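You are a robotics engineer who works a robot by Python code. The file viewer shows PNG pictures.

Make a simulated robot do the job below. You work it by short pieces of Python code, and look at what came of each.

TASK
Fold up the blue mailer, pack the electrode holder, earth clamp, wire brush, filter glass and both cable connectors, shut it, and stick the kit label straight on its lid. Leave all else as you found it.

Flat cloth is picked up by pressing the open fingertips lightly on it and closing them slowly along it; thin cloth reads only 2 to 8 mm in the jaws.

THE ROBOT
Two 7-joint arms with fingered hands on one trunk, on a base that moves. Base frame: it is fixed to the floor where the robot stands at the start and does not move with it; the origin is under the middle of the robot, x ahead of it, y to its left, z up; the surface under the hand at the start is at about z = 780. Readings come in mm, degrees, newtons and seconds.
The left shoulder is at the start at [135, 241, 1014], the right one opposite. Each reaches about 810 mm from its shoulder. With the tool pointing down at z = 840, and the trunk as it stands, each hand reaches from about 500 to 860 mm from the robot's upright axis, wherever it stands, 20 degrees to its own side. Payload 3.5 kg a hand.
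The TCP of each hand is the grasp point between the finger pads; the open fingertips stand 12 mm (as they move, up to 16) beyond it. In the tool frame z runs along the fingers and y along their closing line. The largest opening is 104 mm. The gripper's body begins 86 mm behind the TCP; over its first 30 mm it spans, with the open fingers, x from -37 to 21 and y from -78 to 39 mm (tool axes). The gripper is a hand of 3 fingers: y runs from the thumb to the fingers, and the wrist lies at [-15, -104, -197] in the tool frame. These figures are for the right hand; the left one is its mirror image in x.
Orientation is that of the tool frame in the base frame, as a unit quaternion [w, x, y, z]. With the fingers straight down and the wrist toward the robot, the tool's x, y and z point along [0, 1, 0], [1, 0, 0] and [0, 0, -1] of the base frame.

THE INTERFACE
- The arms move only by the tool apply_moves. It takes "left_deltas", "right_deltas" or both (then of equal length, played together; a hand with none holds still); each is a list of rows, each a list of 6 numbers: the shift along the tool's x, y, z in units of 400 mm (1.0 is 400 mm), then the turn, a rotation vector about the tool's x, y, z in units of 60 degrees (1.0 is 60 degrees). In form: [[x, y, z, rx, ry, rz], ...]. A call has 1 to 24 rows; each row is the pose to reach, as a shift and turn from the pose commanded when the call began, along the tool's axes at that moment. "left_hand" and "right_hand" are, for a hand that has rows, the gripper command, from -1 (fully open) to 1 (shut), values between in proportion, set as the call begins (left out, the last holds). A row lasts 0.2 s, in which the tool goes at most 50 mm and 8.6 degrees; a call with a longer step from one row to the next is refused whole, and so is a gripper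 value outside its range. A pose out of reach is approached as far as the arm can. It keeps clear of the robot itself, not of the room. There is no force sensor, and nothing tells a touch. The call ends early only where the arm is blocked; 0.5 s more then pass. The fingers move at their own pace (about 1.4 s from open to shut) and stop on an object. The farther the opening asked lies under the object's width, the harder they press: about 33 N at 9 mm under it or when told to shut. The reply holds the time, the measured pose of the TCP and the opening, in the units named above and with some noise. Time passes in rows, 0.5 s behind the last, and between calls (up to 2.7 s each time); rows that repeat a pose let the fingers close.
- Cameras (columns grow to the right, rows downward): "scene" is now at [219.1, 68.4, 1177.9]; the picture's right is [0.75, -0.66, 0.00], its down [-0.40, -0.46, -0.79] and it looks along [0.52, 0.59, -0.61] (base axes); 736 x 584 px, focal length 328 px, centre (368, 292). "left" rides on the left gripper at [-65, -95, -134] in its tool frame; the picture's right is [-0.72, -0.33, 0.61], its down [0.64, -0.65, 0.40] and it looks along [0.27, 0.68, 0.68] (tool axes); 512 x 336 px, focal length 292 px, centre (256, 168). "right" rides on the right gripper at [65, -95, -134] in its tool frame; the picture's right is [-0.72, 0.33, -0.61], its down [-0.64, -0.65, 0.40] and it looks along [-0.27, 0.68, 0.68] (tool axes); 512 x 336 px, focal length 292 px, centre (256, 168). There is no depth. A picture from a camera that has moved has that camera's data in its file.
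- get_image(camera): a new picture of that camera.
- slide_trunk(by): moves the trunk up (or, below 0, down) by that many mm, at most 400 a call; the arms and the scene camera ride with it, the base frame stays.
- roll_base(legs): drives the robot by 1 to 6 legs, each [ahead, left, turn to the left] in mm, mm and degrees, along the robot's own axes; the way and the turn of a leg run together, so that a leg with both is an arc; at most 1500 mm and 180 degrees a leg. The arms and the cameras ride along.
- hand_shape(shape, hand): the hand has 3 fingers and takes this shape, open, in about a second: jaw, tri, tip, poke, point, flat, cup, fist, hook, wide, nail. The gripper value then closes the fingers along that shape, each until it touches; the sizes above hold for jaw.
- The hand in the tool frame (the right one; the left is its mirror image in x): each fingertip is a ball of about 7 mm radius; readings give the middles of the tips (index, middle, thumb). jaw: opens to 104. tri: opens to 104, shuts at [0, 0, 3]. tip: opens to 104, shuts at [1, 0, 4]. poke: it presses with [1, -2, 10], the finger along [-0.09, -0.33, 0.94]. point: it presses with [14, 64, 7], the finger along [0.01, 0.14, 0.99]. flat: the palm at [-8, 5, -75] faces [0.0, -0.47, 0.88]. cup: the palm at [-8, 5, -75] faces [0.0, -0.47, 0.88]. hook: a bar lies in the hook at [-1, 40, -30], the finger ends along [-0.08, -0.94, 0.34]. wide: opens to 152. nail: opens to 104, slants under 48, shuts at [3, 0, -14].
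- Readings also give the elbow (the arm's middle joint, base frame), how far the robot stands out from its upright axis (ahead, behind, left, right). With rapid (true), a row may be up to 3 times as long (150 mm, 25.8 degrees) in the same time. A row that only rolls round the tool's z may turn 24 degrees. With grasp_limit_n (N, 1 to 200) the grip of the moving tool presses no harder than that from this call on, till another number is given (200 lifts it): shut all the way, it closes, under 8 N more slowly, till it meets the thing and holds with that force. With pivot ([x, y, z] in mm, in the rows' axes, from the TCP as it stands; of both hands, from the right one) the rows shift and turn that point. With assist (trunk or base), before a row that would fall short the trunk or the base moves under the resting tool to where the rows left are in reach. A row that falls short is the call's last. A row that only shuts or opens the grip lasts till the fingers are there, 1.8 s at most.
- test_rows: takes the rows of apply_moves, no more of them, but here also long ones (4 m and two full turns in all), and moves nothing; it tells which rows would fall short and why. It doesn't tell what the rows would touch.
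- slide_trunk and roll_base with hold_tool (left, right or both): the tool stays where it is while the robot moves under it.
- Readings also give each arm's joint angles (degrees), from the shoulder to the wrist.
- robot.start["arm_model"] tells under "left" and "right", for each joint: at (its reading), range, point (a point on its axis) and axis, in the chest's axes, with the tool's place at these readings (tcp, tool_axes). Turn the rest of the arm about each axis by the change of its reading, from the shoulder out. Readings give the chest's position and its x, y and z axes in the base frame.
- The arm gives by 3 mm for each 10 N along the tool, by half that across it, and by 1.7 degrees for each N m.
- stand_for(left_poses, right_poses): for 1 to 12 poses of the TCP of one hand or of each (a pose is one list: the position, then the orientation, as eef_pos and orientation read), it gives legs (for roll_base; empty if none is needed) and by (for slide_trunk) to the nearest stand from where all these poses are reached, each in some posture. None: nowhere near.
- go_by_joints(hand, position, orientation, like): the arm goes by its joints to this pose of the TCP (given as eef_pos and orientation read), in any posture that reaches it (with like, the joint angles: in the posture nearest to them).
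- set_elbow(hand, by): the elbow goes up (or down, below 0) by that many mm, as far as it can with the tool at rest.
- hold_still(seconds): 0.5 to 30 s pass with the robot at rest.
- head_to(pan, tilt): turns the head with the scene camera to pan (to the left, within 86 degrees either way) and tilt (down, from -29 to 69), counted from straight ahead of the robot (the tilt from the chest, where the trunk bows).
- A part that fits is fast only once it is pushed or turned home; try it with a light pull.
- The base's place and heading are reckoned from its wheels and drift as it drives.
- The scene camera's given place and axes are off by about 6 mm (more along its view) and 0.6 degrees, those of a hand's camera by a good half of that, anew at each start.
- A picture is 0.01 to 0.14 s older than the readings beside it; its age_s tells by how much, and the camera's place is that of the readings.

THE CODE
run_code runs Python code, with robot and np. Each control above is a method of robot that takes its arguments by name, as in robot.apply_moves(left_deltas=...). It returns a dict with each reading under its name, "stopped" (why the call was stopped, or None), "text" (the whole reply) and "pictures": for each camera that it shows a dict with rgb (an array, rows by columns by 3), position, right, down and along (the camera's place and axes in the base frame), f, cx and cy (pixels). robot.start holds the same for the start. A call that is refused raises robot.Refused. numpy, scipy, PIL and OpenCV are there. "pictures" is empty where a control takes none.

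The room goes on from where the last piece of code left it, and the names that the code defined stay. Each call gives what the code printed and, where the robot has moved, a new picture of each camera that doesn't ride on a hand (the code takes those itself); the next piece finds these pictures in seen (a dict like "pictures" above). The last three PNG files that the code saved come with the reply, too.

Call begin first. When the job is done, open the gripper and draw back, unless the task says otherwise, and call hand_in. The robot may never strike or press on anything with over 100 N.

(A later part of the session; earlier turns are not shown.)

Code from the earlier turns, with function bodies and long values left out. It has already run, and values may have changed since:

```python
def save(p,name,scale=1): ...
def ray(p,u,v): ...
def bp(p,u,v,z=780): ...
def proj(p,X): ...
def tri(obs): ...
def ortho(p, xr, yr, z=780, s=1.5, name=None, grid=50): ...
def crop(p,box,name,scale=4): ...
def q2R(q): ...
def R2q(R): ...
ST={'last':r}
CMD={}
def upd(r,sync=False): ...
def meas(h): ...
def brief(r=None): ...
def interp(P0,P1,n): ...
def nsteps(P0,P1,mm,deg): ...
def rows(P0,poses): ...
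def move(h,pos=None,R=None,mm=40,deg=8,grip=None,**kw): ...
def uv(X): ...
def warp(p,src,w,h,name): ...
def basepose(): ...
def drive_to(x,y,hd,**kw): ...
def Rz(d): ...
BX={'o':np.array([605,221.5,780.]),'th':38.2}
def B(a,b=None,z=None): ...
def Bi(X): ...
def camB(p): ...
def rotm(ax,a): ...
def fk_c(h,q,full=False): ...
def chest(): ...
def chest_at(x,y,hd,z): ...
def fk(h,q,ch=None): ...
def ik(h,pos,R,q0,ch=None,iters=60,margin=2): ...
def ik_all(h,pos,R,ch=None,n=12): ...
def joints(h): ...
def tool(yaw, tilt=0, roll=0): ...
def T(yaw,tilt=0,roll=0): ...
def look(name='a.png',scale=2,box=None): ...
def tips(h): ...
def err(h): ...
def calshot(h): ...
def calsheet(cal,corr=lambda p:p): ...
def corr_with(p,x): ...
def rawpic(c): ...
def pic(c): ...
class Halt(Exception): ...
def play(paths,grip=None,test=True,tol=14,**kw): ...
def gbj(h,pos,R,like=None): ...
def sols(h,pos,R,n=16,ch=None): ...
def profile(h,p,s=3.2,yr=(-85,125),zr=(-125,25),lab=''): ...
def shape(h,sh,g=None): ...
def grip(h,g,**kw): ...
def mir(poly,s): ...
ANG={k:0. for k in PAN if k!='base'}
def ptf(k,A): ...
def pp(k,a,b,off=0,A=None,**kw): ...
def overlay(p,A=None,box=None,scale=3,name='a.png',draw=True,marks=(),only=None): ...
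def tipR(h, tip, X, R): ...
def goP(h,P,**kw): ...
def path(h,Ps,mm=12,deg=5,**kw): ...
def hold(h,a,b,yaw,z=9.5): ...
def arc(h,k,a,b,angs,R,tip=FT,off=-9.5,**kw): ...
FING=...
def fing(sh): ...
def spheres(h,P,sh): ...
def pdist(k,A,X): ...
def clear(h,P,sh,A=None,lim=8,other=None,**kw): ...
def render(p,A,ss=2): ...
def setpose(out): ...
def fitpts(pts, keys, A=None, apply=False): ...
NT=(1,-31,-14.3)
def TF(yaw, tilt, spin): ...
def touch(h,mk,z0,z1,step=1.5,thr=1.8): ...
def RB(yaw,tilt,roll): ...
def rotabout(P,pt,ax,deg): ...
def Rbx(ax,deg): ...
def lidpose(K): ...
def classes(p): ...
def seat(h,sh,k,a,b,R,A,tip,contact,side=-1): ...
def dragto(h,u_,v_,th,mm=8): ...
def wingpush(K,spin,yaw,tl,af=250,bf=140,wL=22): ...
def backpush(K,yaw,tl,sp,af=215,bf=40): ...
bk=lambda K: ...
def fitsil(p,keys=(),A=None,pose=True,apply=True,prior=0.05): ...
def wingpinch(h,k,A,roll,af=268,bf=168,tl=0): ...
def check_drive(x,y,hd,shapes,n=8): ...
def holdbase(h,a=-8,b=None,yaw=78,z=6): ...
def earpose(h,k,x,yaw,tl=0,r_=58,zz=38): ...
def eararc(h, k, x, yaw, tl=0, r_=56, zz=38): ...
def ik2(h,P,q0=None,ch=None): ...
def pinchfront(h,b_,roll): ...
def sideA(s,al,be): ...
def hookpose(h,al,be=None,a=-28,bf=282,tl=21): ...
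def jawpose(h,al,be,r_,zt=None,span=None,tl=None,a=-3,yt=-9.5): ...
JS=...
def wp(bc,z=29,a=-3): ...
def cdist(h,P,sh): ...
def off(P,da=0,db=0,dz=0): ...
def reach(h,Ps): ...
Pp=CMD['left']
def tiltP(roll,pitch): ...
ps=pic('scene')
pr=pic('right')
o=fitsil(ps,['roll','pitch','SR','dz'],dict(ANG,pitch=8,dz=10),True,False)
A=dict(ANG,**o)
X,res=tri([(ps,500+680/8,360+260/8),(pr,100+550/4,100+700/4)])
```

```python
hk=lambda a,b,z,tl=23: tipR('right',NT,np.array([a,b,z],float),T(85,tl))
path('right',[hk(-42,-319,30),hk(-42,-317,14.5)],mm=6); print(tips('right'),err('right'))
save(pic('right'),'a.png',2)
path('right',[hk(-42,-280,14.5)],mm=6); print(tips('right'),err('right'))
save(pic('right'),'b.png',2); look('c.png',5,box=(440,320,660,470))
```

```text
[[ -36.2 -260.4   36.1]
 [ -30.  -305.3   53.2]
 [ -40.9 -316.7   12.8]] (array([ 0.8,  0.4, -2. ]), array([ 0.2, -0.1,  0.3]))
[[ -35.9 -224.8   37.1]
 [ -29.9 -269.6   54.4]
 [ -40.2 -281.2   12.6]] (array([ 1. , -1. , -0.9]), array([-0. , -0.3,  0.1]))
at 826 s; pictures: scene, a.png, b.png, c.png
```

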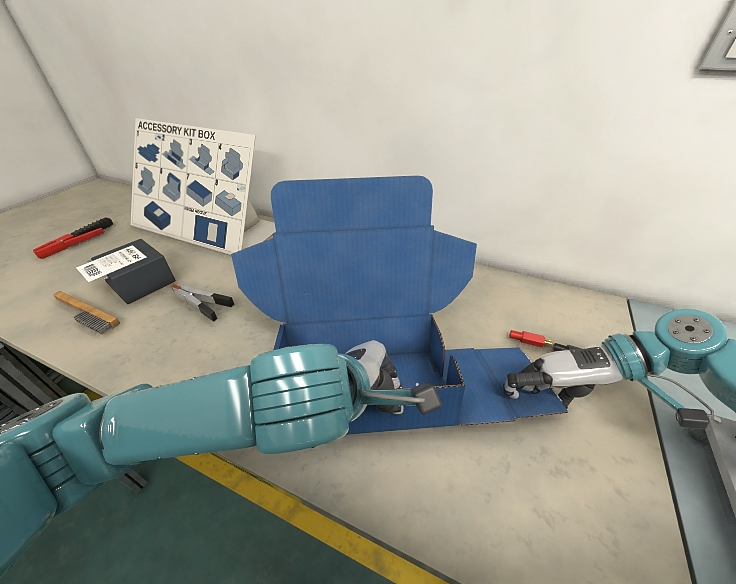

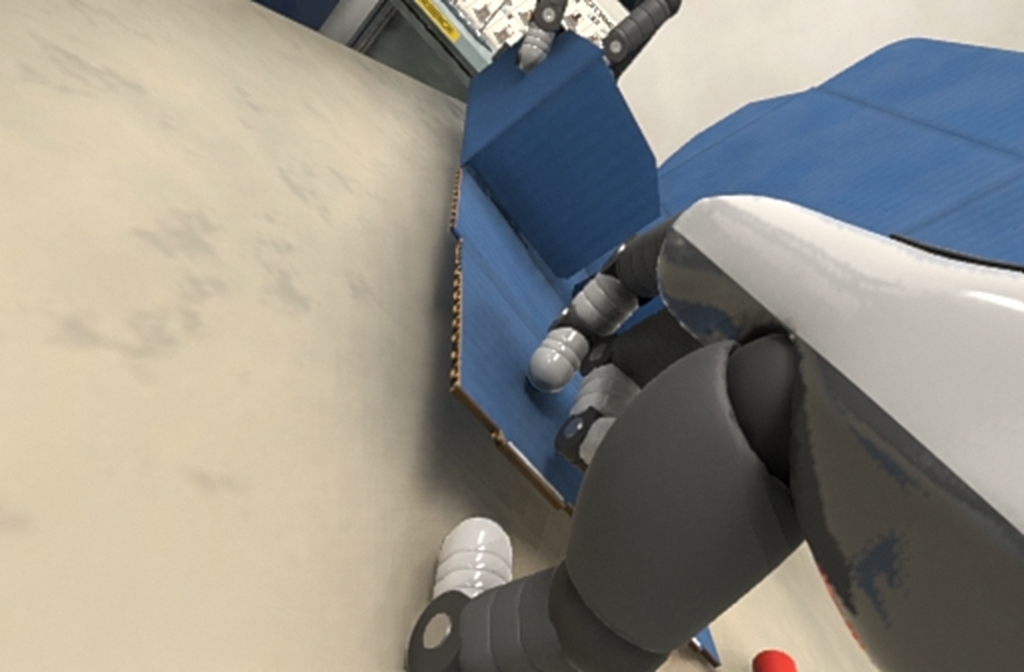

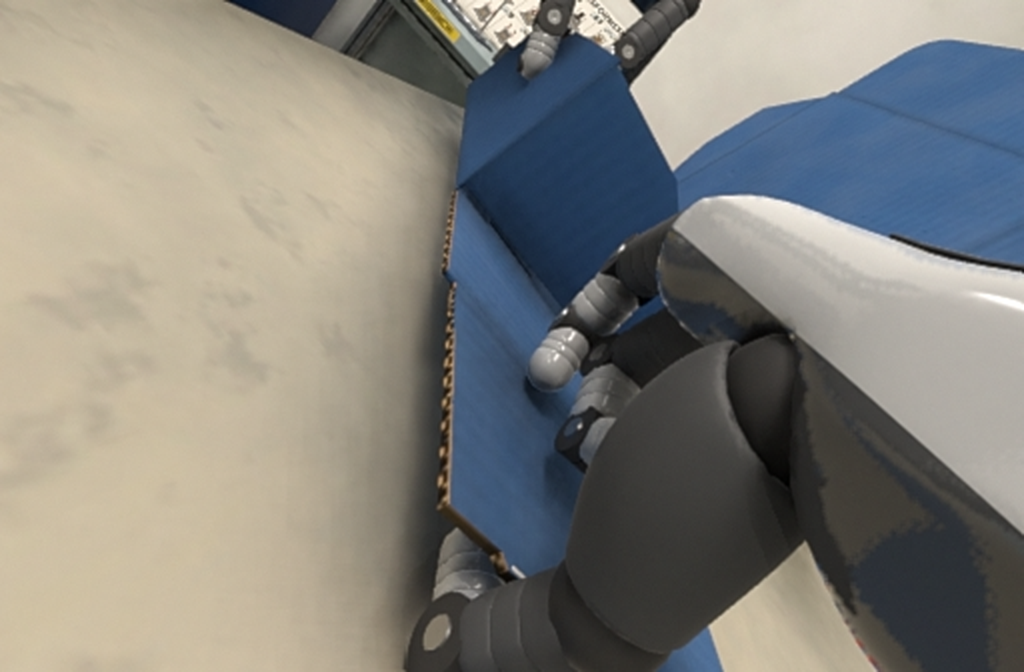

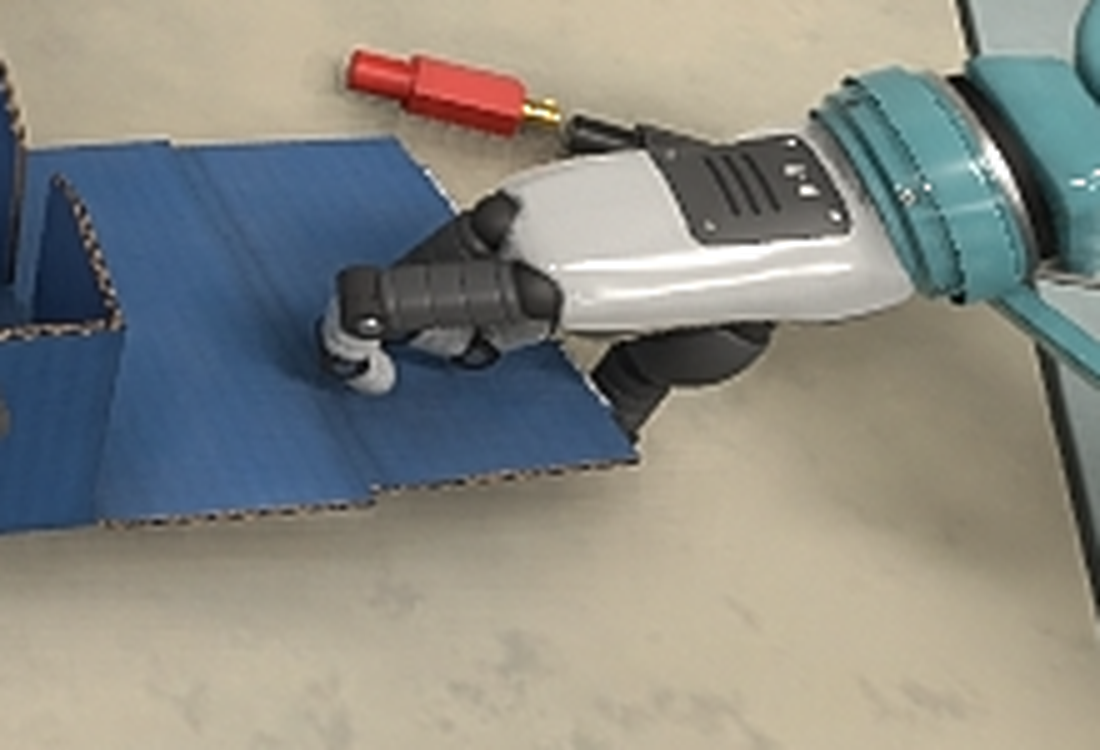

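```python
path('left',[tiltP(3,3.5),tiltP(1.5,1.7),tiltP(0,0)],mm=4,deg=1); print(err('left'),err('right'))
grip('left',0.2); path('left',[off(Pp,0,0,80)],mm=20)
path('left',[(B(-25,40,150),T(-78))],mm=30,deg=8,grip={'left':-1})
p=pic('scene'); o=fitsil(p,['roll','pitch','SR','dz','lid'],dict(ANG,SR=4),True,False); overlay(p,dict(ANG,**o),(200,160,640,460),3,'a.png'); save(pic('right'),'b.png',2)
```

```text
(array([-1. ,  1.4,  1.4]), array([-0.2, -0.2, -0.4])) (array([ 1.1, -1.2, -0.6]), array([ 0.2, -0.1,  0.3]))
{'da': -5.8, 'db': 9.7, 'th': 2.7, 'roll': -0.4, 'pitch': 0.6, 'SR': 8.3, 'dz': 0.1, 'lid': -0.6} 1954
at 837 s; pictures: scene, a.png, b.png
```

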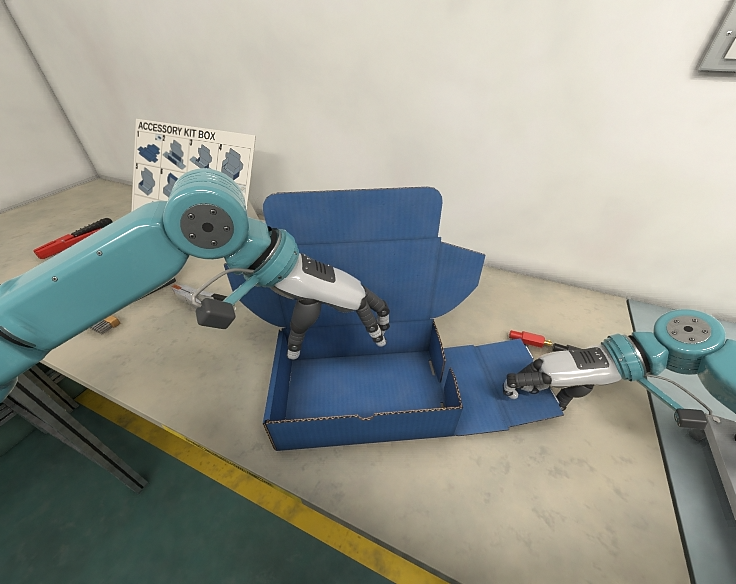

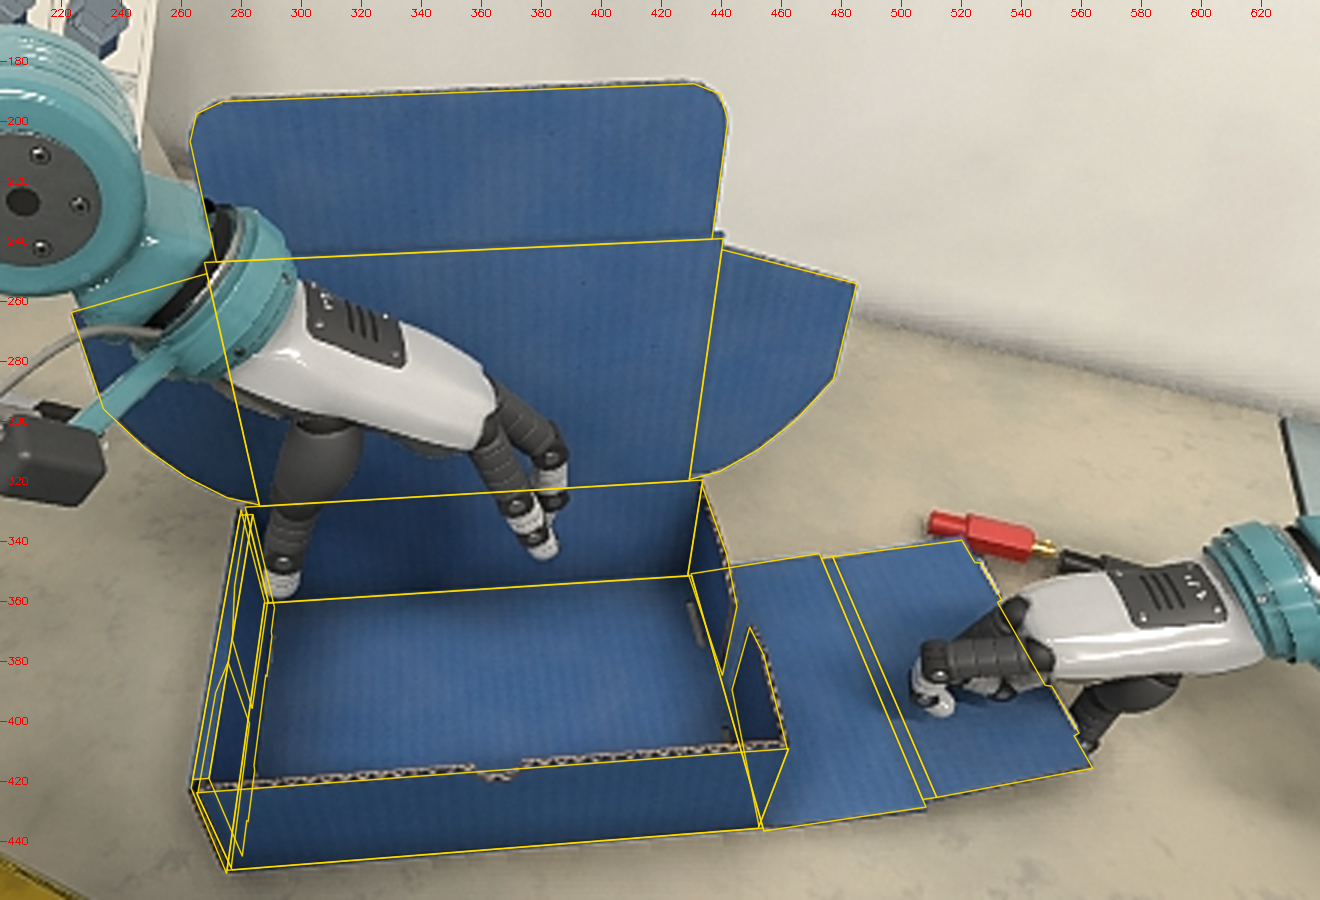

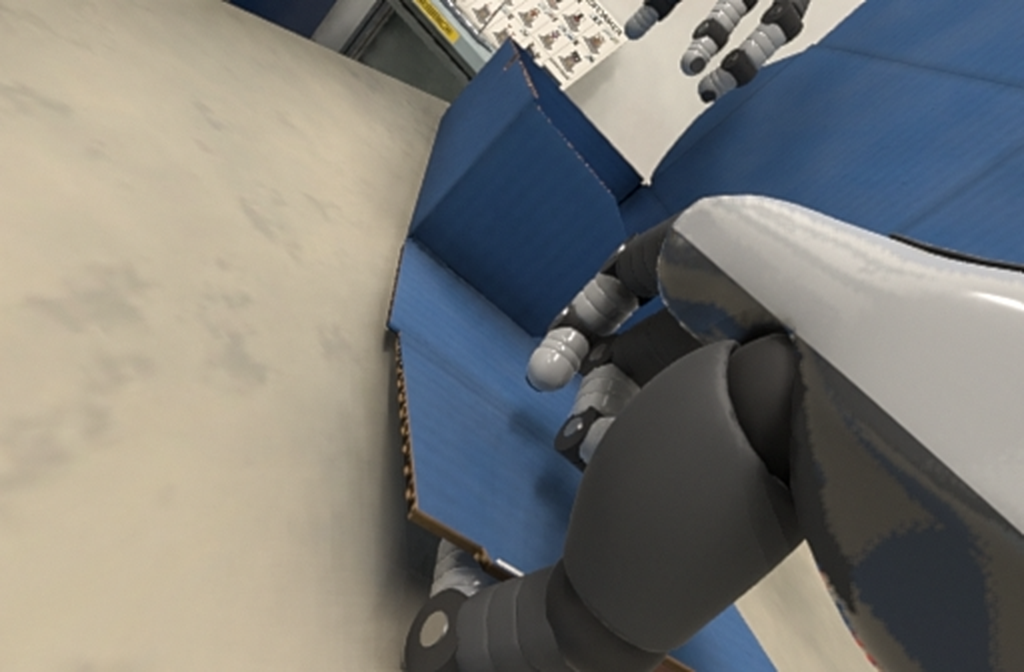

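```python
setpose({k:o[k] for k in('da','db','th')}); print(BX)
holdbase('left',a=-8,b=45,yaw=80)
ANG.update(SR=6,sR=2,IR=2)
p=pic('scene'); o=fitsil(p,['F','K','lid','SR','IR'],dict(ANG),True,True); print(tips('right'))
HP=[hookpose('right',al,a=-30,bf=284,tl=22)+(al,) for al in (8,14,22,30,40,50,60,70,80,86,89)]
HP+=[hookpose('right',89,be,a=-30,bf=bf,tl=tl)+(89,) for be,bf,tl in ((38,280,20),(50,277,18),(62,274,15),(74,272,12),(85,270,10),(95,268,8))]
for P,A,al in HP: print(al,A['IR']*2,Bi(P[0]).round(),clear('right',P,'nail',A,lim=6,other=(CMD['left'],-1)))
print(reach('right',[h_[0] for h_ in HP]))
overlay(p,ANG,(200,160,640,460),3,'a.png')
```

```text
{'o': array([584.9, 305.9, 780. ]), 'th': 53.00000000000001}
hold clearance base:midT:0 IL:thM:11 table:midT:3 | 
(array([ 0.2, -1.7,  5.8]), array([-1.1, -0.6,  0.1]))
{'da': 0.1, 'db': 0.7, 'th': 0.2, 'F': 87.5, 'K': 88.4, 'lid': -0.6, 'SR': 6.7, 'IR': 3.0} 1311
[[ -43.2 -231.6   37.6]
 [ -39.2 -276.7   54.9]
 [ -50.7 -288.7   13.1]]
8 6.4 [ -26. -250.   19.] IR:thM:1
14 11.200000000000001 [ -26. -245.   40.] IR:thT:1
22 15.680000000000001 [ -26. -236.   65.] IR:thT:1
30 16.96 [ -26. -225.   84.] IR:thT:1
40 18.56 [ -26. -207.  106.] IR:thT:1
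50 20.16 [ -26. -185.  124.] IR:thT:1
60 21.760000000000005 [ -26. -160.  138.] IR:thT:1
70 23.360000000000003 [ -26. -133.  146.] IR:thT:1
80 24.960000000000004 [ -26. -106.  150.] IR:thT:1
86 25.92 [-26. -89. 149.] IR:thT:1
89 26.400000000000002 [-26. -80. 149.] IR:thT:1
89 38.0 [-26. -70. 139.] IR:thT:1
89 50.0 [-26. -62. 129.] IR:thT:1
89 62.0 [-26. -56. 117.] IR:thT:1
89 74.0 [-26. -51. 104.] IR:thT:1 other:idxM-palm:34
89 85.0 [-26. -49.  93.] IR:thT:1 other:idxM-palm:24
89 95.0 [-26. -49.  83.] IR:thM:0 other:idxM-palm:17
ok
at 846 s; pictures: scene, a.png
```

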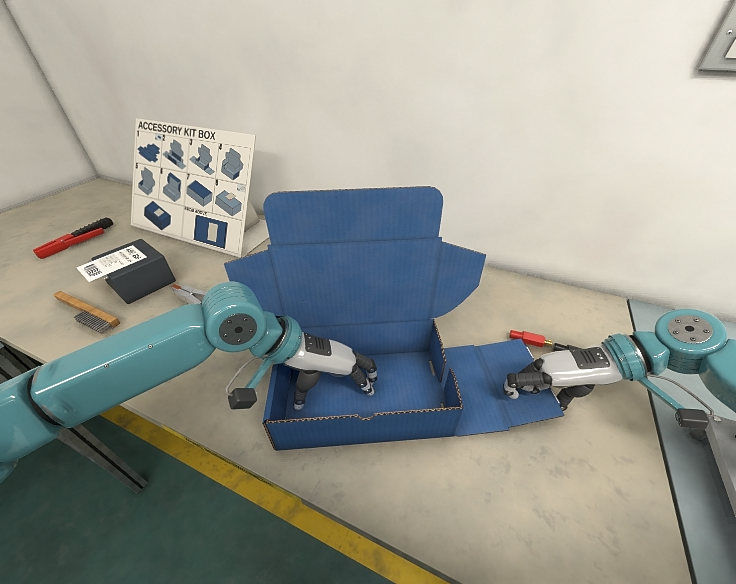

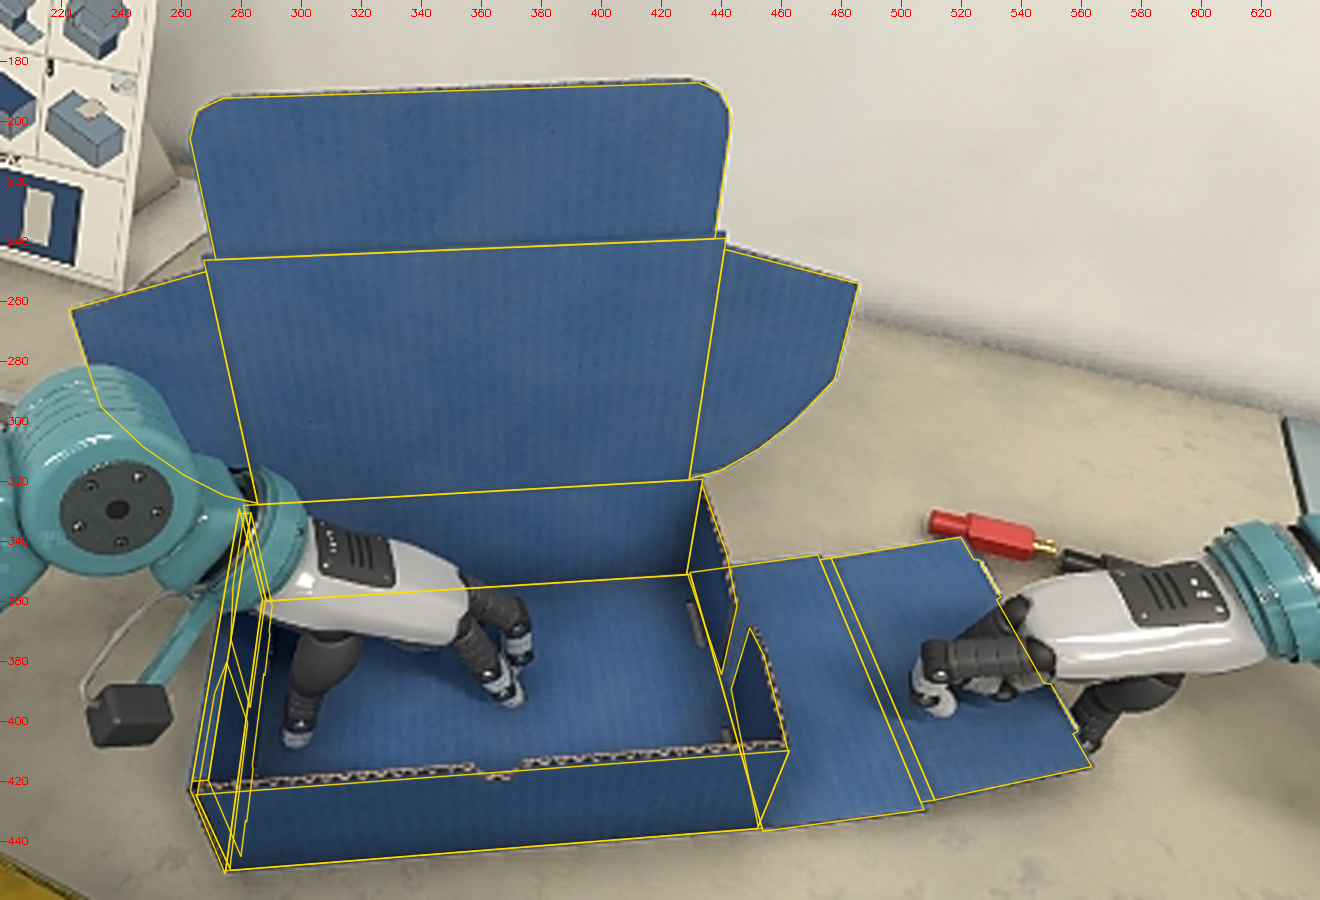

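```python
ANG['F']=90
path('right',[tipR('right',NT,np.array([-40,-281,14.5]),T(85,22)),HP[0][0]],mm=6,deg=3)
path('right',[h_[0] for h_ in HP[1:5]],mm=10,deg=4)
p=pic('scene'); overlay(p,HP[4][1],(360,220,660,470),3,'a.png')
path('right',[h_[0] for h_ in HP[5:8]],mm=10,deg=4); print(err('right'),err('left'))
p=pic('scene'); overlay(p,HP[7][1],(360,220,660,470),3,'b.png'); save(pic('left'),'c.png',2)
```

```text
(array([-0.3,  0.3,  0.4]), array([ 0.2, -0.3,  0.1])) (array([ 3.1, -0.1,  7.1]), array([-1.1, -0.8,  0.3]))
at 859 s; pictures: scene, a.png, b.png, c.png
```

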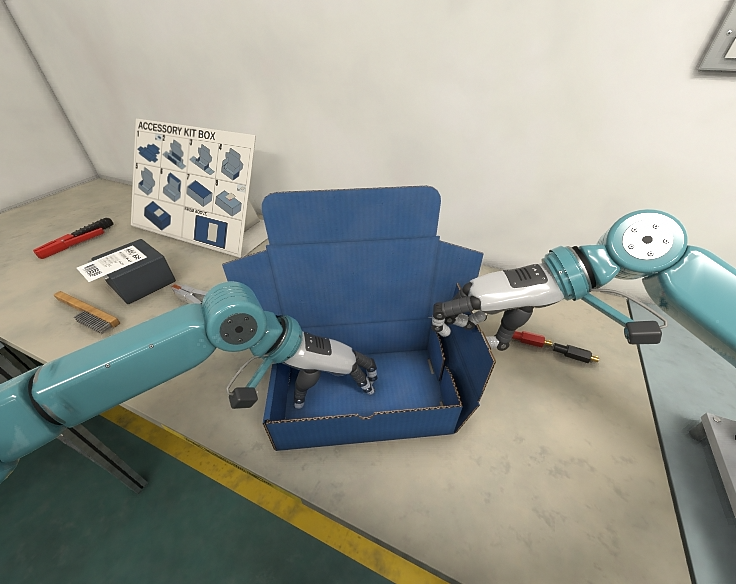

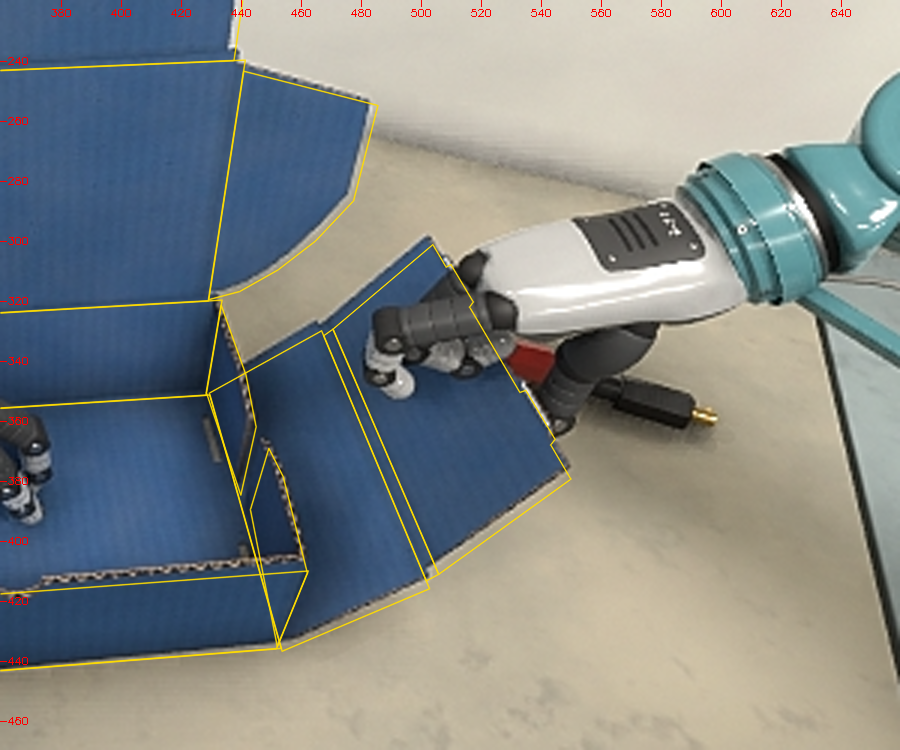

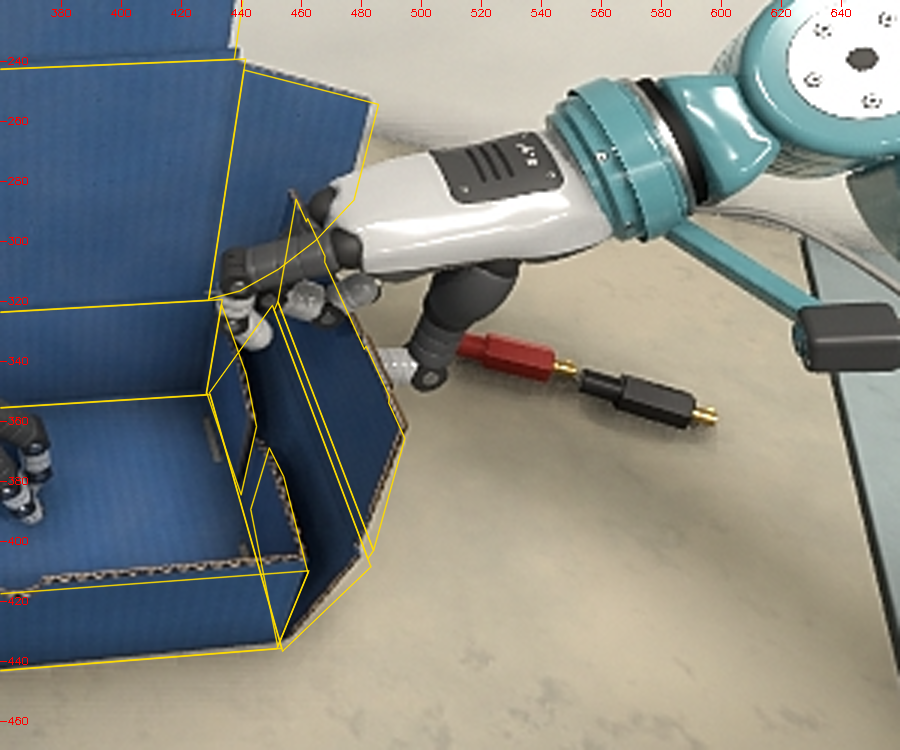

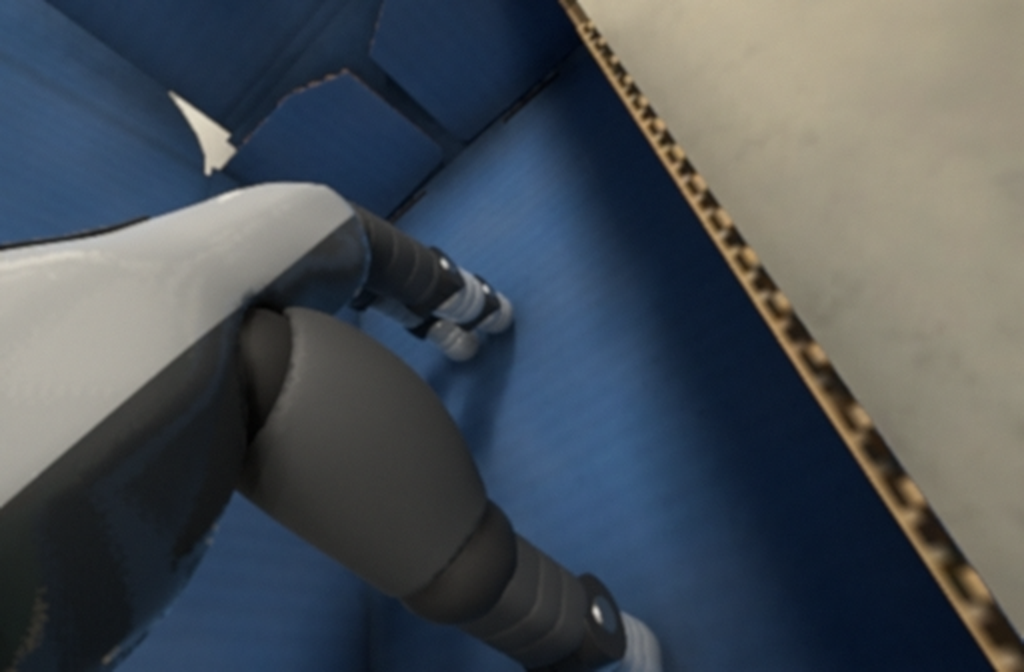

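```python
path('right',[h_[0] for h_ in HP[8:13]],mm=8,deg=4); print(err('right'),err('left'))
p=pic('scene'); overlay(p,HP[12][1],(330,220,630,470),3,'a.png')
path('right',[h_[0] for h_ in HP[13:]],mm=8,deg=4); print(err('right'),err('left'))
p=pic('scene'); overlay(p,HP[-1][1],(330,220,630,470),3,'b.png'); save(pic('left'),'c.png',2)
```

```text
(array([-1.5,  0.3,  0.5]), array([0.1, 0.2, 0.1])) (array([ 3. , -0. ,  6.9]), array([-1. , -0.7,  0.3]))
(array([-1.2,  1. , -1.1]), array([ 0.2, -0.2,  0.2])) (array([3.2, 0. , 7. ]), array([-1. , -0.7,  0.3]))
at 867 s; pictures: scene, a.png, b.png, c.png
```

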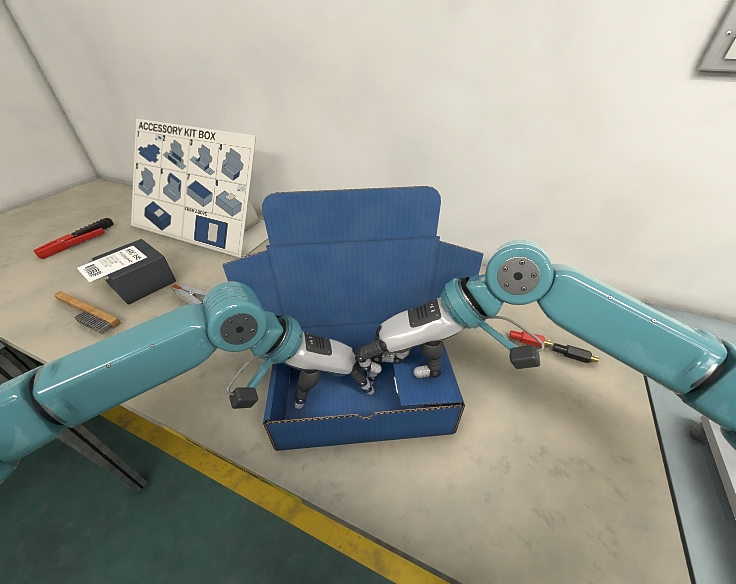

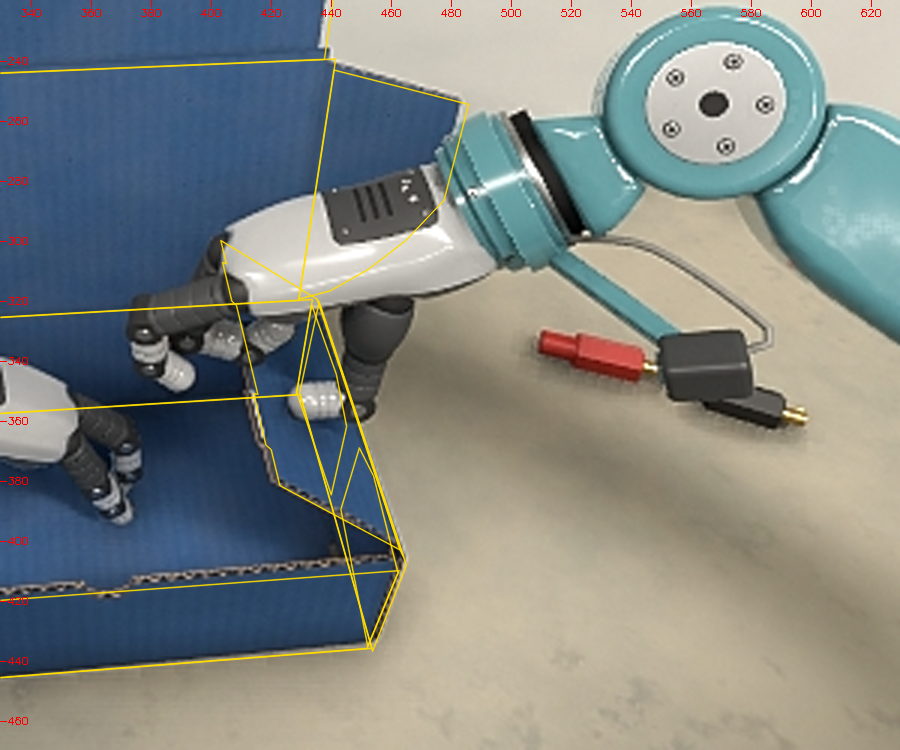

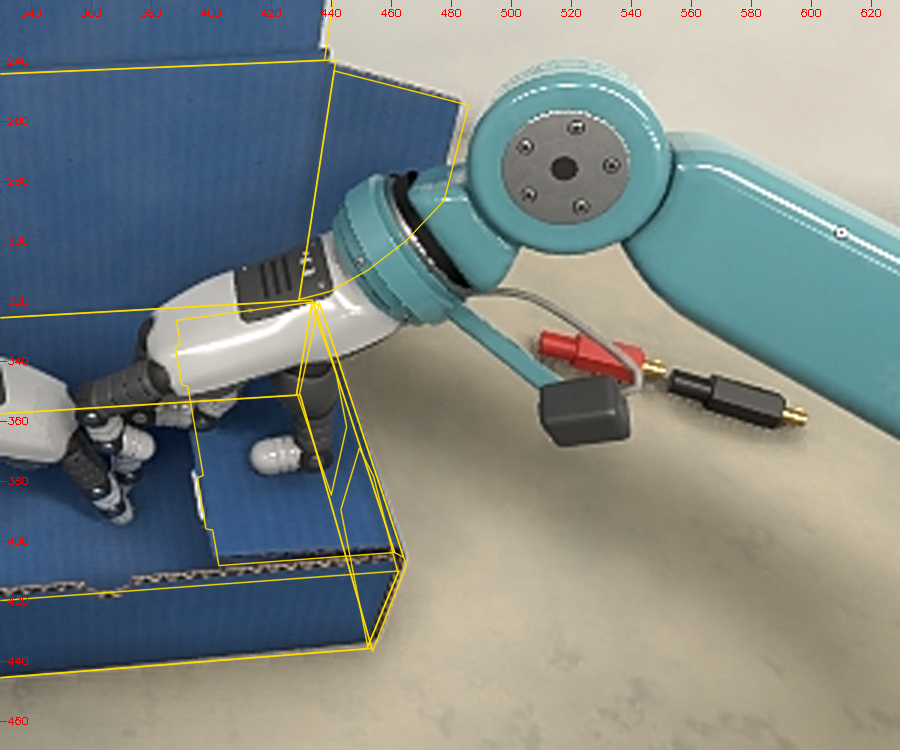

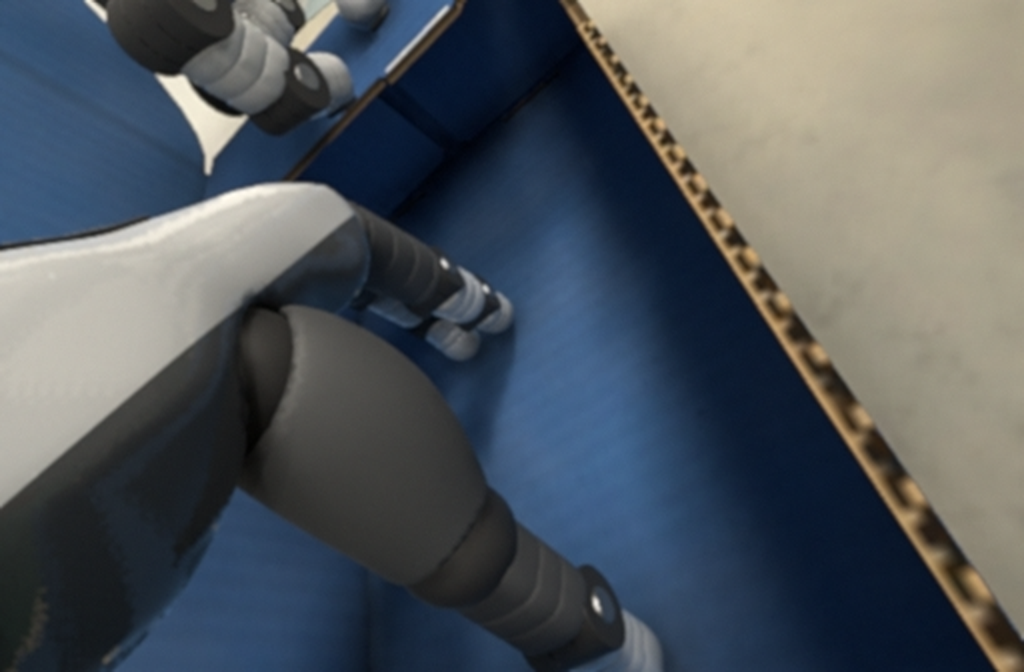

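```python
RP=[hookpose('right',al,be,a=-30,bf=bf,tl=tl)[0] for al,be,bf,tl in ((89,85,270,10),(84,72,274,14),(72,60,280,18),(57,50,284,20))]
path('right',RP,mm=8,deg=4)
path('right',[off(RP[-1],0,-6,4),off(RP[-1],0,-8,50),off(RP[-1],-10,-50,80)],mm=12)
shape('right','jaw',-0.5)
ANG.update(SR=57,sR=26,IR=26)
p=pic('scene'); o=fitsil(p,['F','K','lid','SR','IR'],dict(ANG),True,False); overlay(p,dict(ANG,**o),(330,220,630,470),4,'a.png'); save(pic('left'),'b.png',2)
```

```text
{'da': 1.6, 'db': 0.7, 'th': 0.7, 'F': 90.0, 'K': 87.7, 'lid': 0.4, 'SR': 65.9, 'IR': 23.4} 1273
at 875 s; pictures: scene, a.png, b.png
```

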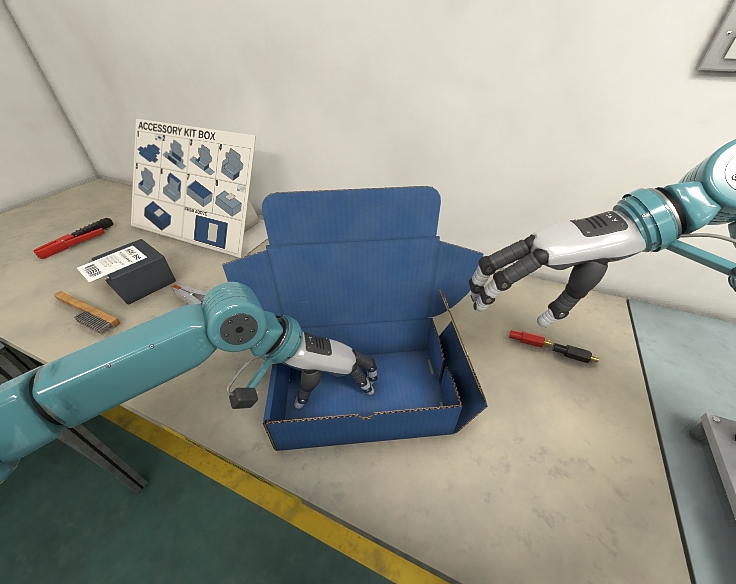

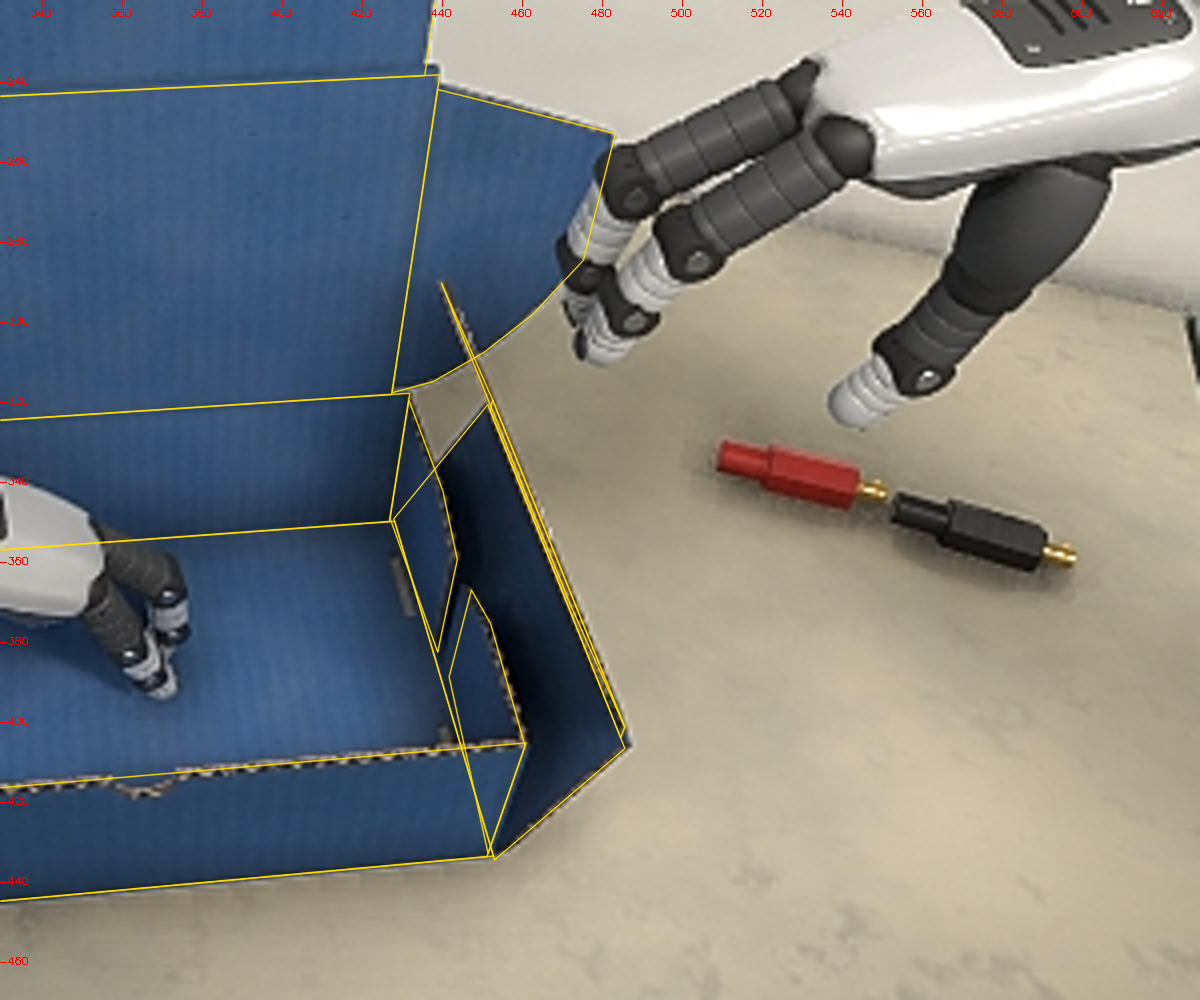

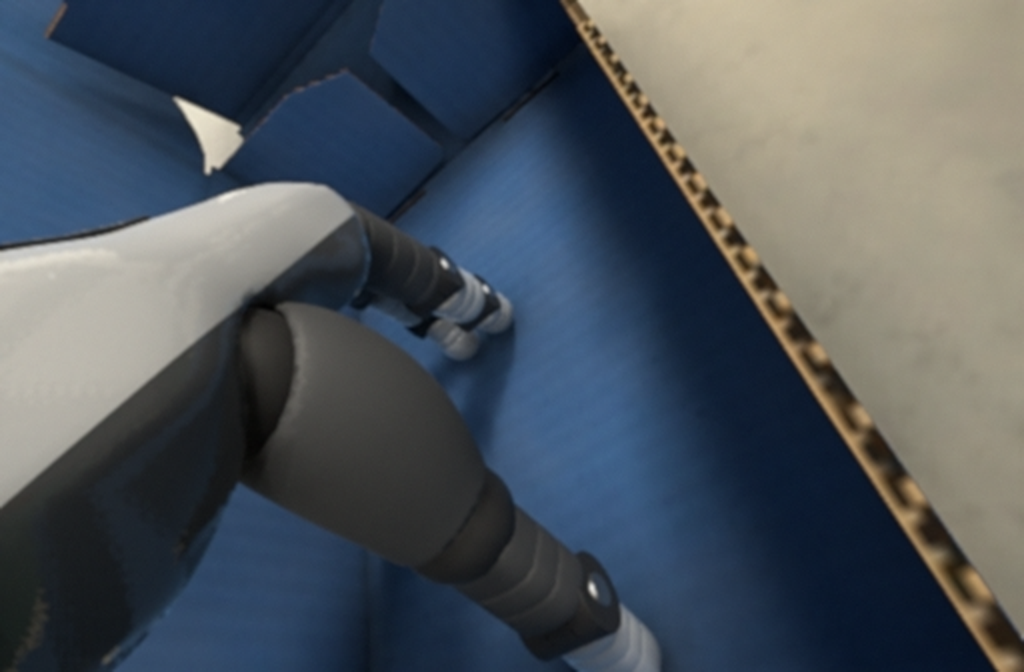

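```python
setpose(o); print(ANG,BX)
JSR=[dict(JS[0],al=58,be=50),dict(JS[1],be=52)]+JS[2:]
JR=[jawpose('right',**s) for s in JSR]
for s,j in zip(JSR,JR): print(s['al'],s['be'],Bi(j[0][0]).round(),round(j[1],2),clear('right',j[0],j[1],j[2],lim=5,other=(CMD['left'],-1)))
Q1=off(JR[0][0],0,-45,25); Q2=off(JR[0][0],-10,-70,70)
print(clear('right',JR[0][0],JR[0][1],lim=15),'|',clear('right',Q1,JR[0][1],lim=25),'|',clear('right',Q2,JR[0][1],lim=25))
for P in interp(CMD['right'],Q2,4): print(Bi(P[0]).round(),clear('right',P,-0.34,lim=25))
print(reach('right',[Q2,Q1]+[j[0] for j in JR]))
```

```text
{'F': 90.0, 'K': 87.7, 'lid': 0.4, 'tuck': 0, 'eFL': 90, 'eKL': 90, 'wL': -7, 'SL': 90, 'sL': 90, 'IL': 90, 'eFR': 86, 'eKR': 88, 'wR': 0, 'SR': 65.9, 'sR': 26, 'IR': 23.4} {'o': array([584.8, 308.1, 780. ]), 'th': 53.90000000000001}
58 50 [  -3. -198.   96.] -0.34 IR:midT:0
68 52 [  -3. -174.  100.] -0.34 IR:midT:0
80 58 [  -3. -143.   96.] -0.34 IR:midT:0
89 66 [  -3. -120.   85.] -0.34 eFR:thT:0 SR:thT:2 IR:midT:-0
90 80 [  -3. -116.   75.] -0.34 eFR:thT:-1 SR:thT:1 IR:midT:-0
90 93 [  -3. -115.   66.] -0.35 eFR:thT:-1 SR:thT:2 IR:midT:-0
90 102 [  -3. -114.   63.] -0.25 eFR:thT:-1 SR:thT:2 IR:midT:-0
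90 111 [  -3. -114.   60.] -0.14 eFR:thT:-1 SR:thT:2 IR:midT:-0
90 120 [  -3. -115.   57.] -0.03 eFR:thT:-1 SR:thT:2 IR:midT:-0
90 128 [  -3. -115.   54.] 0.06 eFR:thT:-1 SR:thT:1 IR:midT:-0
90 136 [  -3. -117.   51.] 0.17 eFR:thT:-1 SR:thT:1 IR:midT:-0
90 144 [  -3. -118.   48.] 0.26 eFR:thT:-1 SR:thT:1 IR:midT:-0
90 151 [  -3. -120.   45.] 0.35 eFR:thT:-1 eKR:thT:5 SR:thT:1 IR:midT:-0
90 157 [  -3. -121.   41.] 0.42 eFR:thT:-2 eKR:thT:5 SR:thT:1 IR:midT:-0
90 163 [  -3. -123.   38.] 0.51 eFR:thT:-2 eKR:thT:4 SR:thT:-0 IR:midT:-1
90 169 [  -3. -125.   35.] 0.6 eFR:thT:-3 eKR:thT:3 SR:thT:-1 IR:midT:-2
IR:midT:14 |  | 
[ -33. -206.  204.] 
[ -26. -227.  191.] 
[ -20. -247.  179.] 
[ -13. -268.  166.] 
ok
at 875 s; pictures: scene
```

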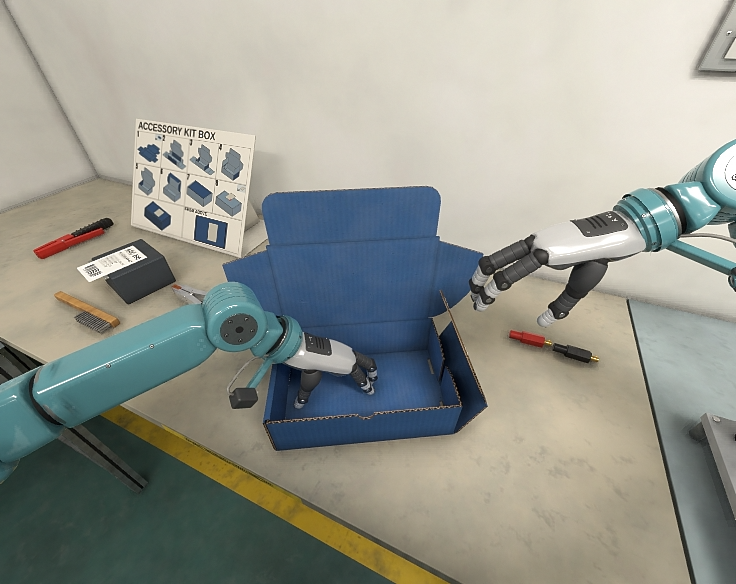

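```python
Q1=off(JR[0][0],0,-15,15); Q2=off(JR[0][0],-10,-35,75)
for P in interp(CMD['right'],Q2,4)+interp(Q2,Q1,3): print(clear('right',P,-0.34,lim=20),end='|')
path('right',[Q2,Q1],mm=20,deg=6,grip={'right':JR[0][1]}); print(uv(ST['last']['right_elbow']),ST['last']['right_elbow'][2])
look('a.png',2)
path('right',[j[0] for j in JR[:5]],mm=8,deg=3); print(err('right'),tips('right'))
p=pic('scene'); overlay(p,JR[4][2],(330,220,630,470),4,'b.png'); save(pic('left'),'c.png',2)
```

```text
|||||||[ 633. -442.  948.] 947.8
(array([ 0.1, -2.2, -0.2]), array([0.3, 0.1, 0.2])) [[  -8.9  -89.6  102.3]
 [   7.4  -88.3  103.2]
 [  -2.6 -143.2   42.2]]
at 885 s; pictures: scene, a.png, b.png, c.png
```

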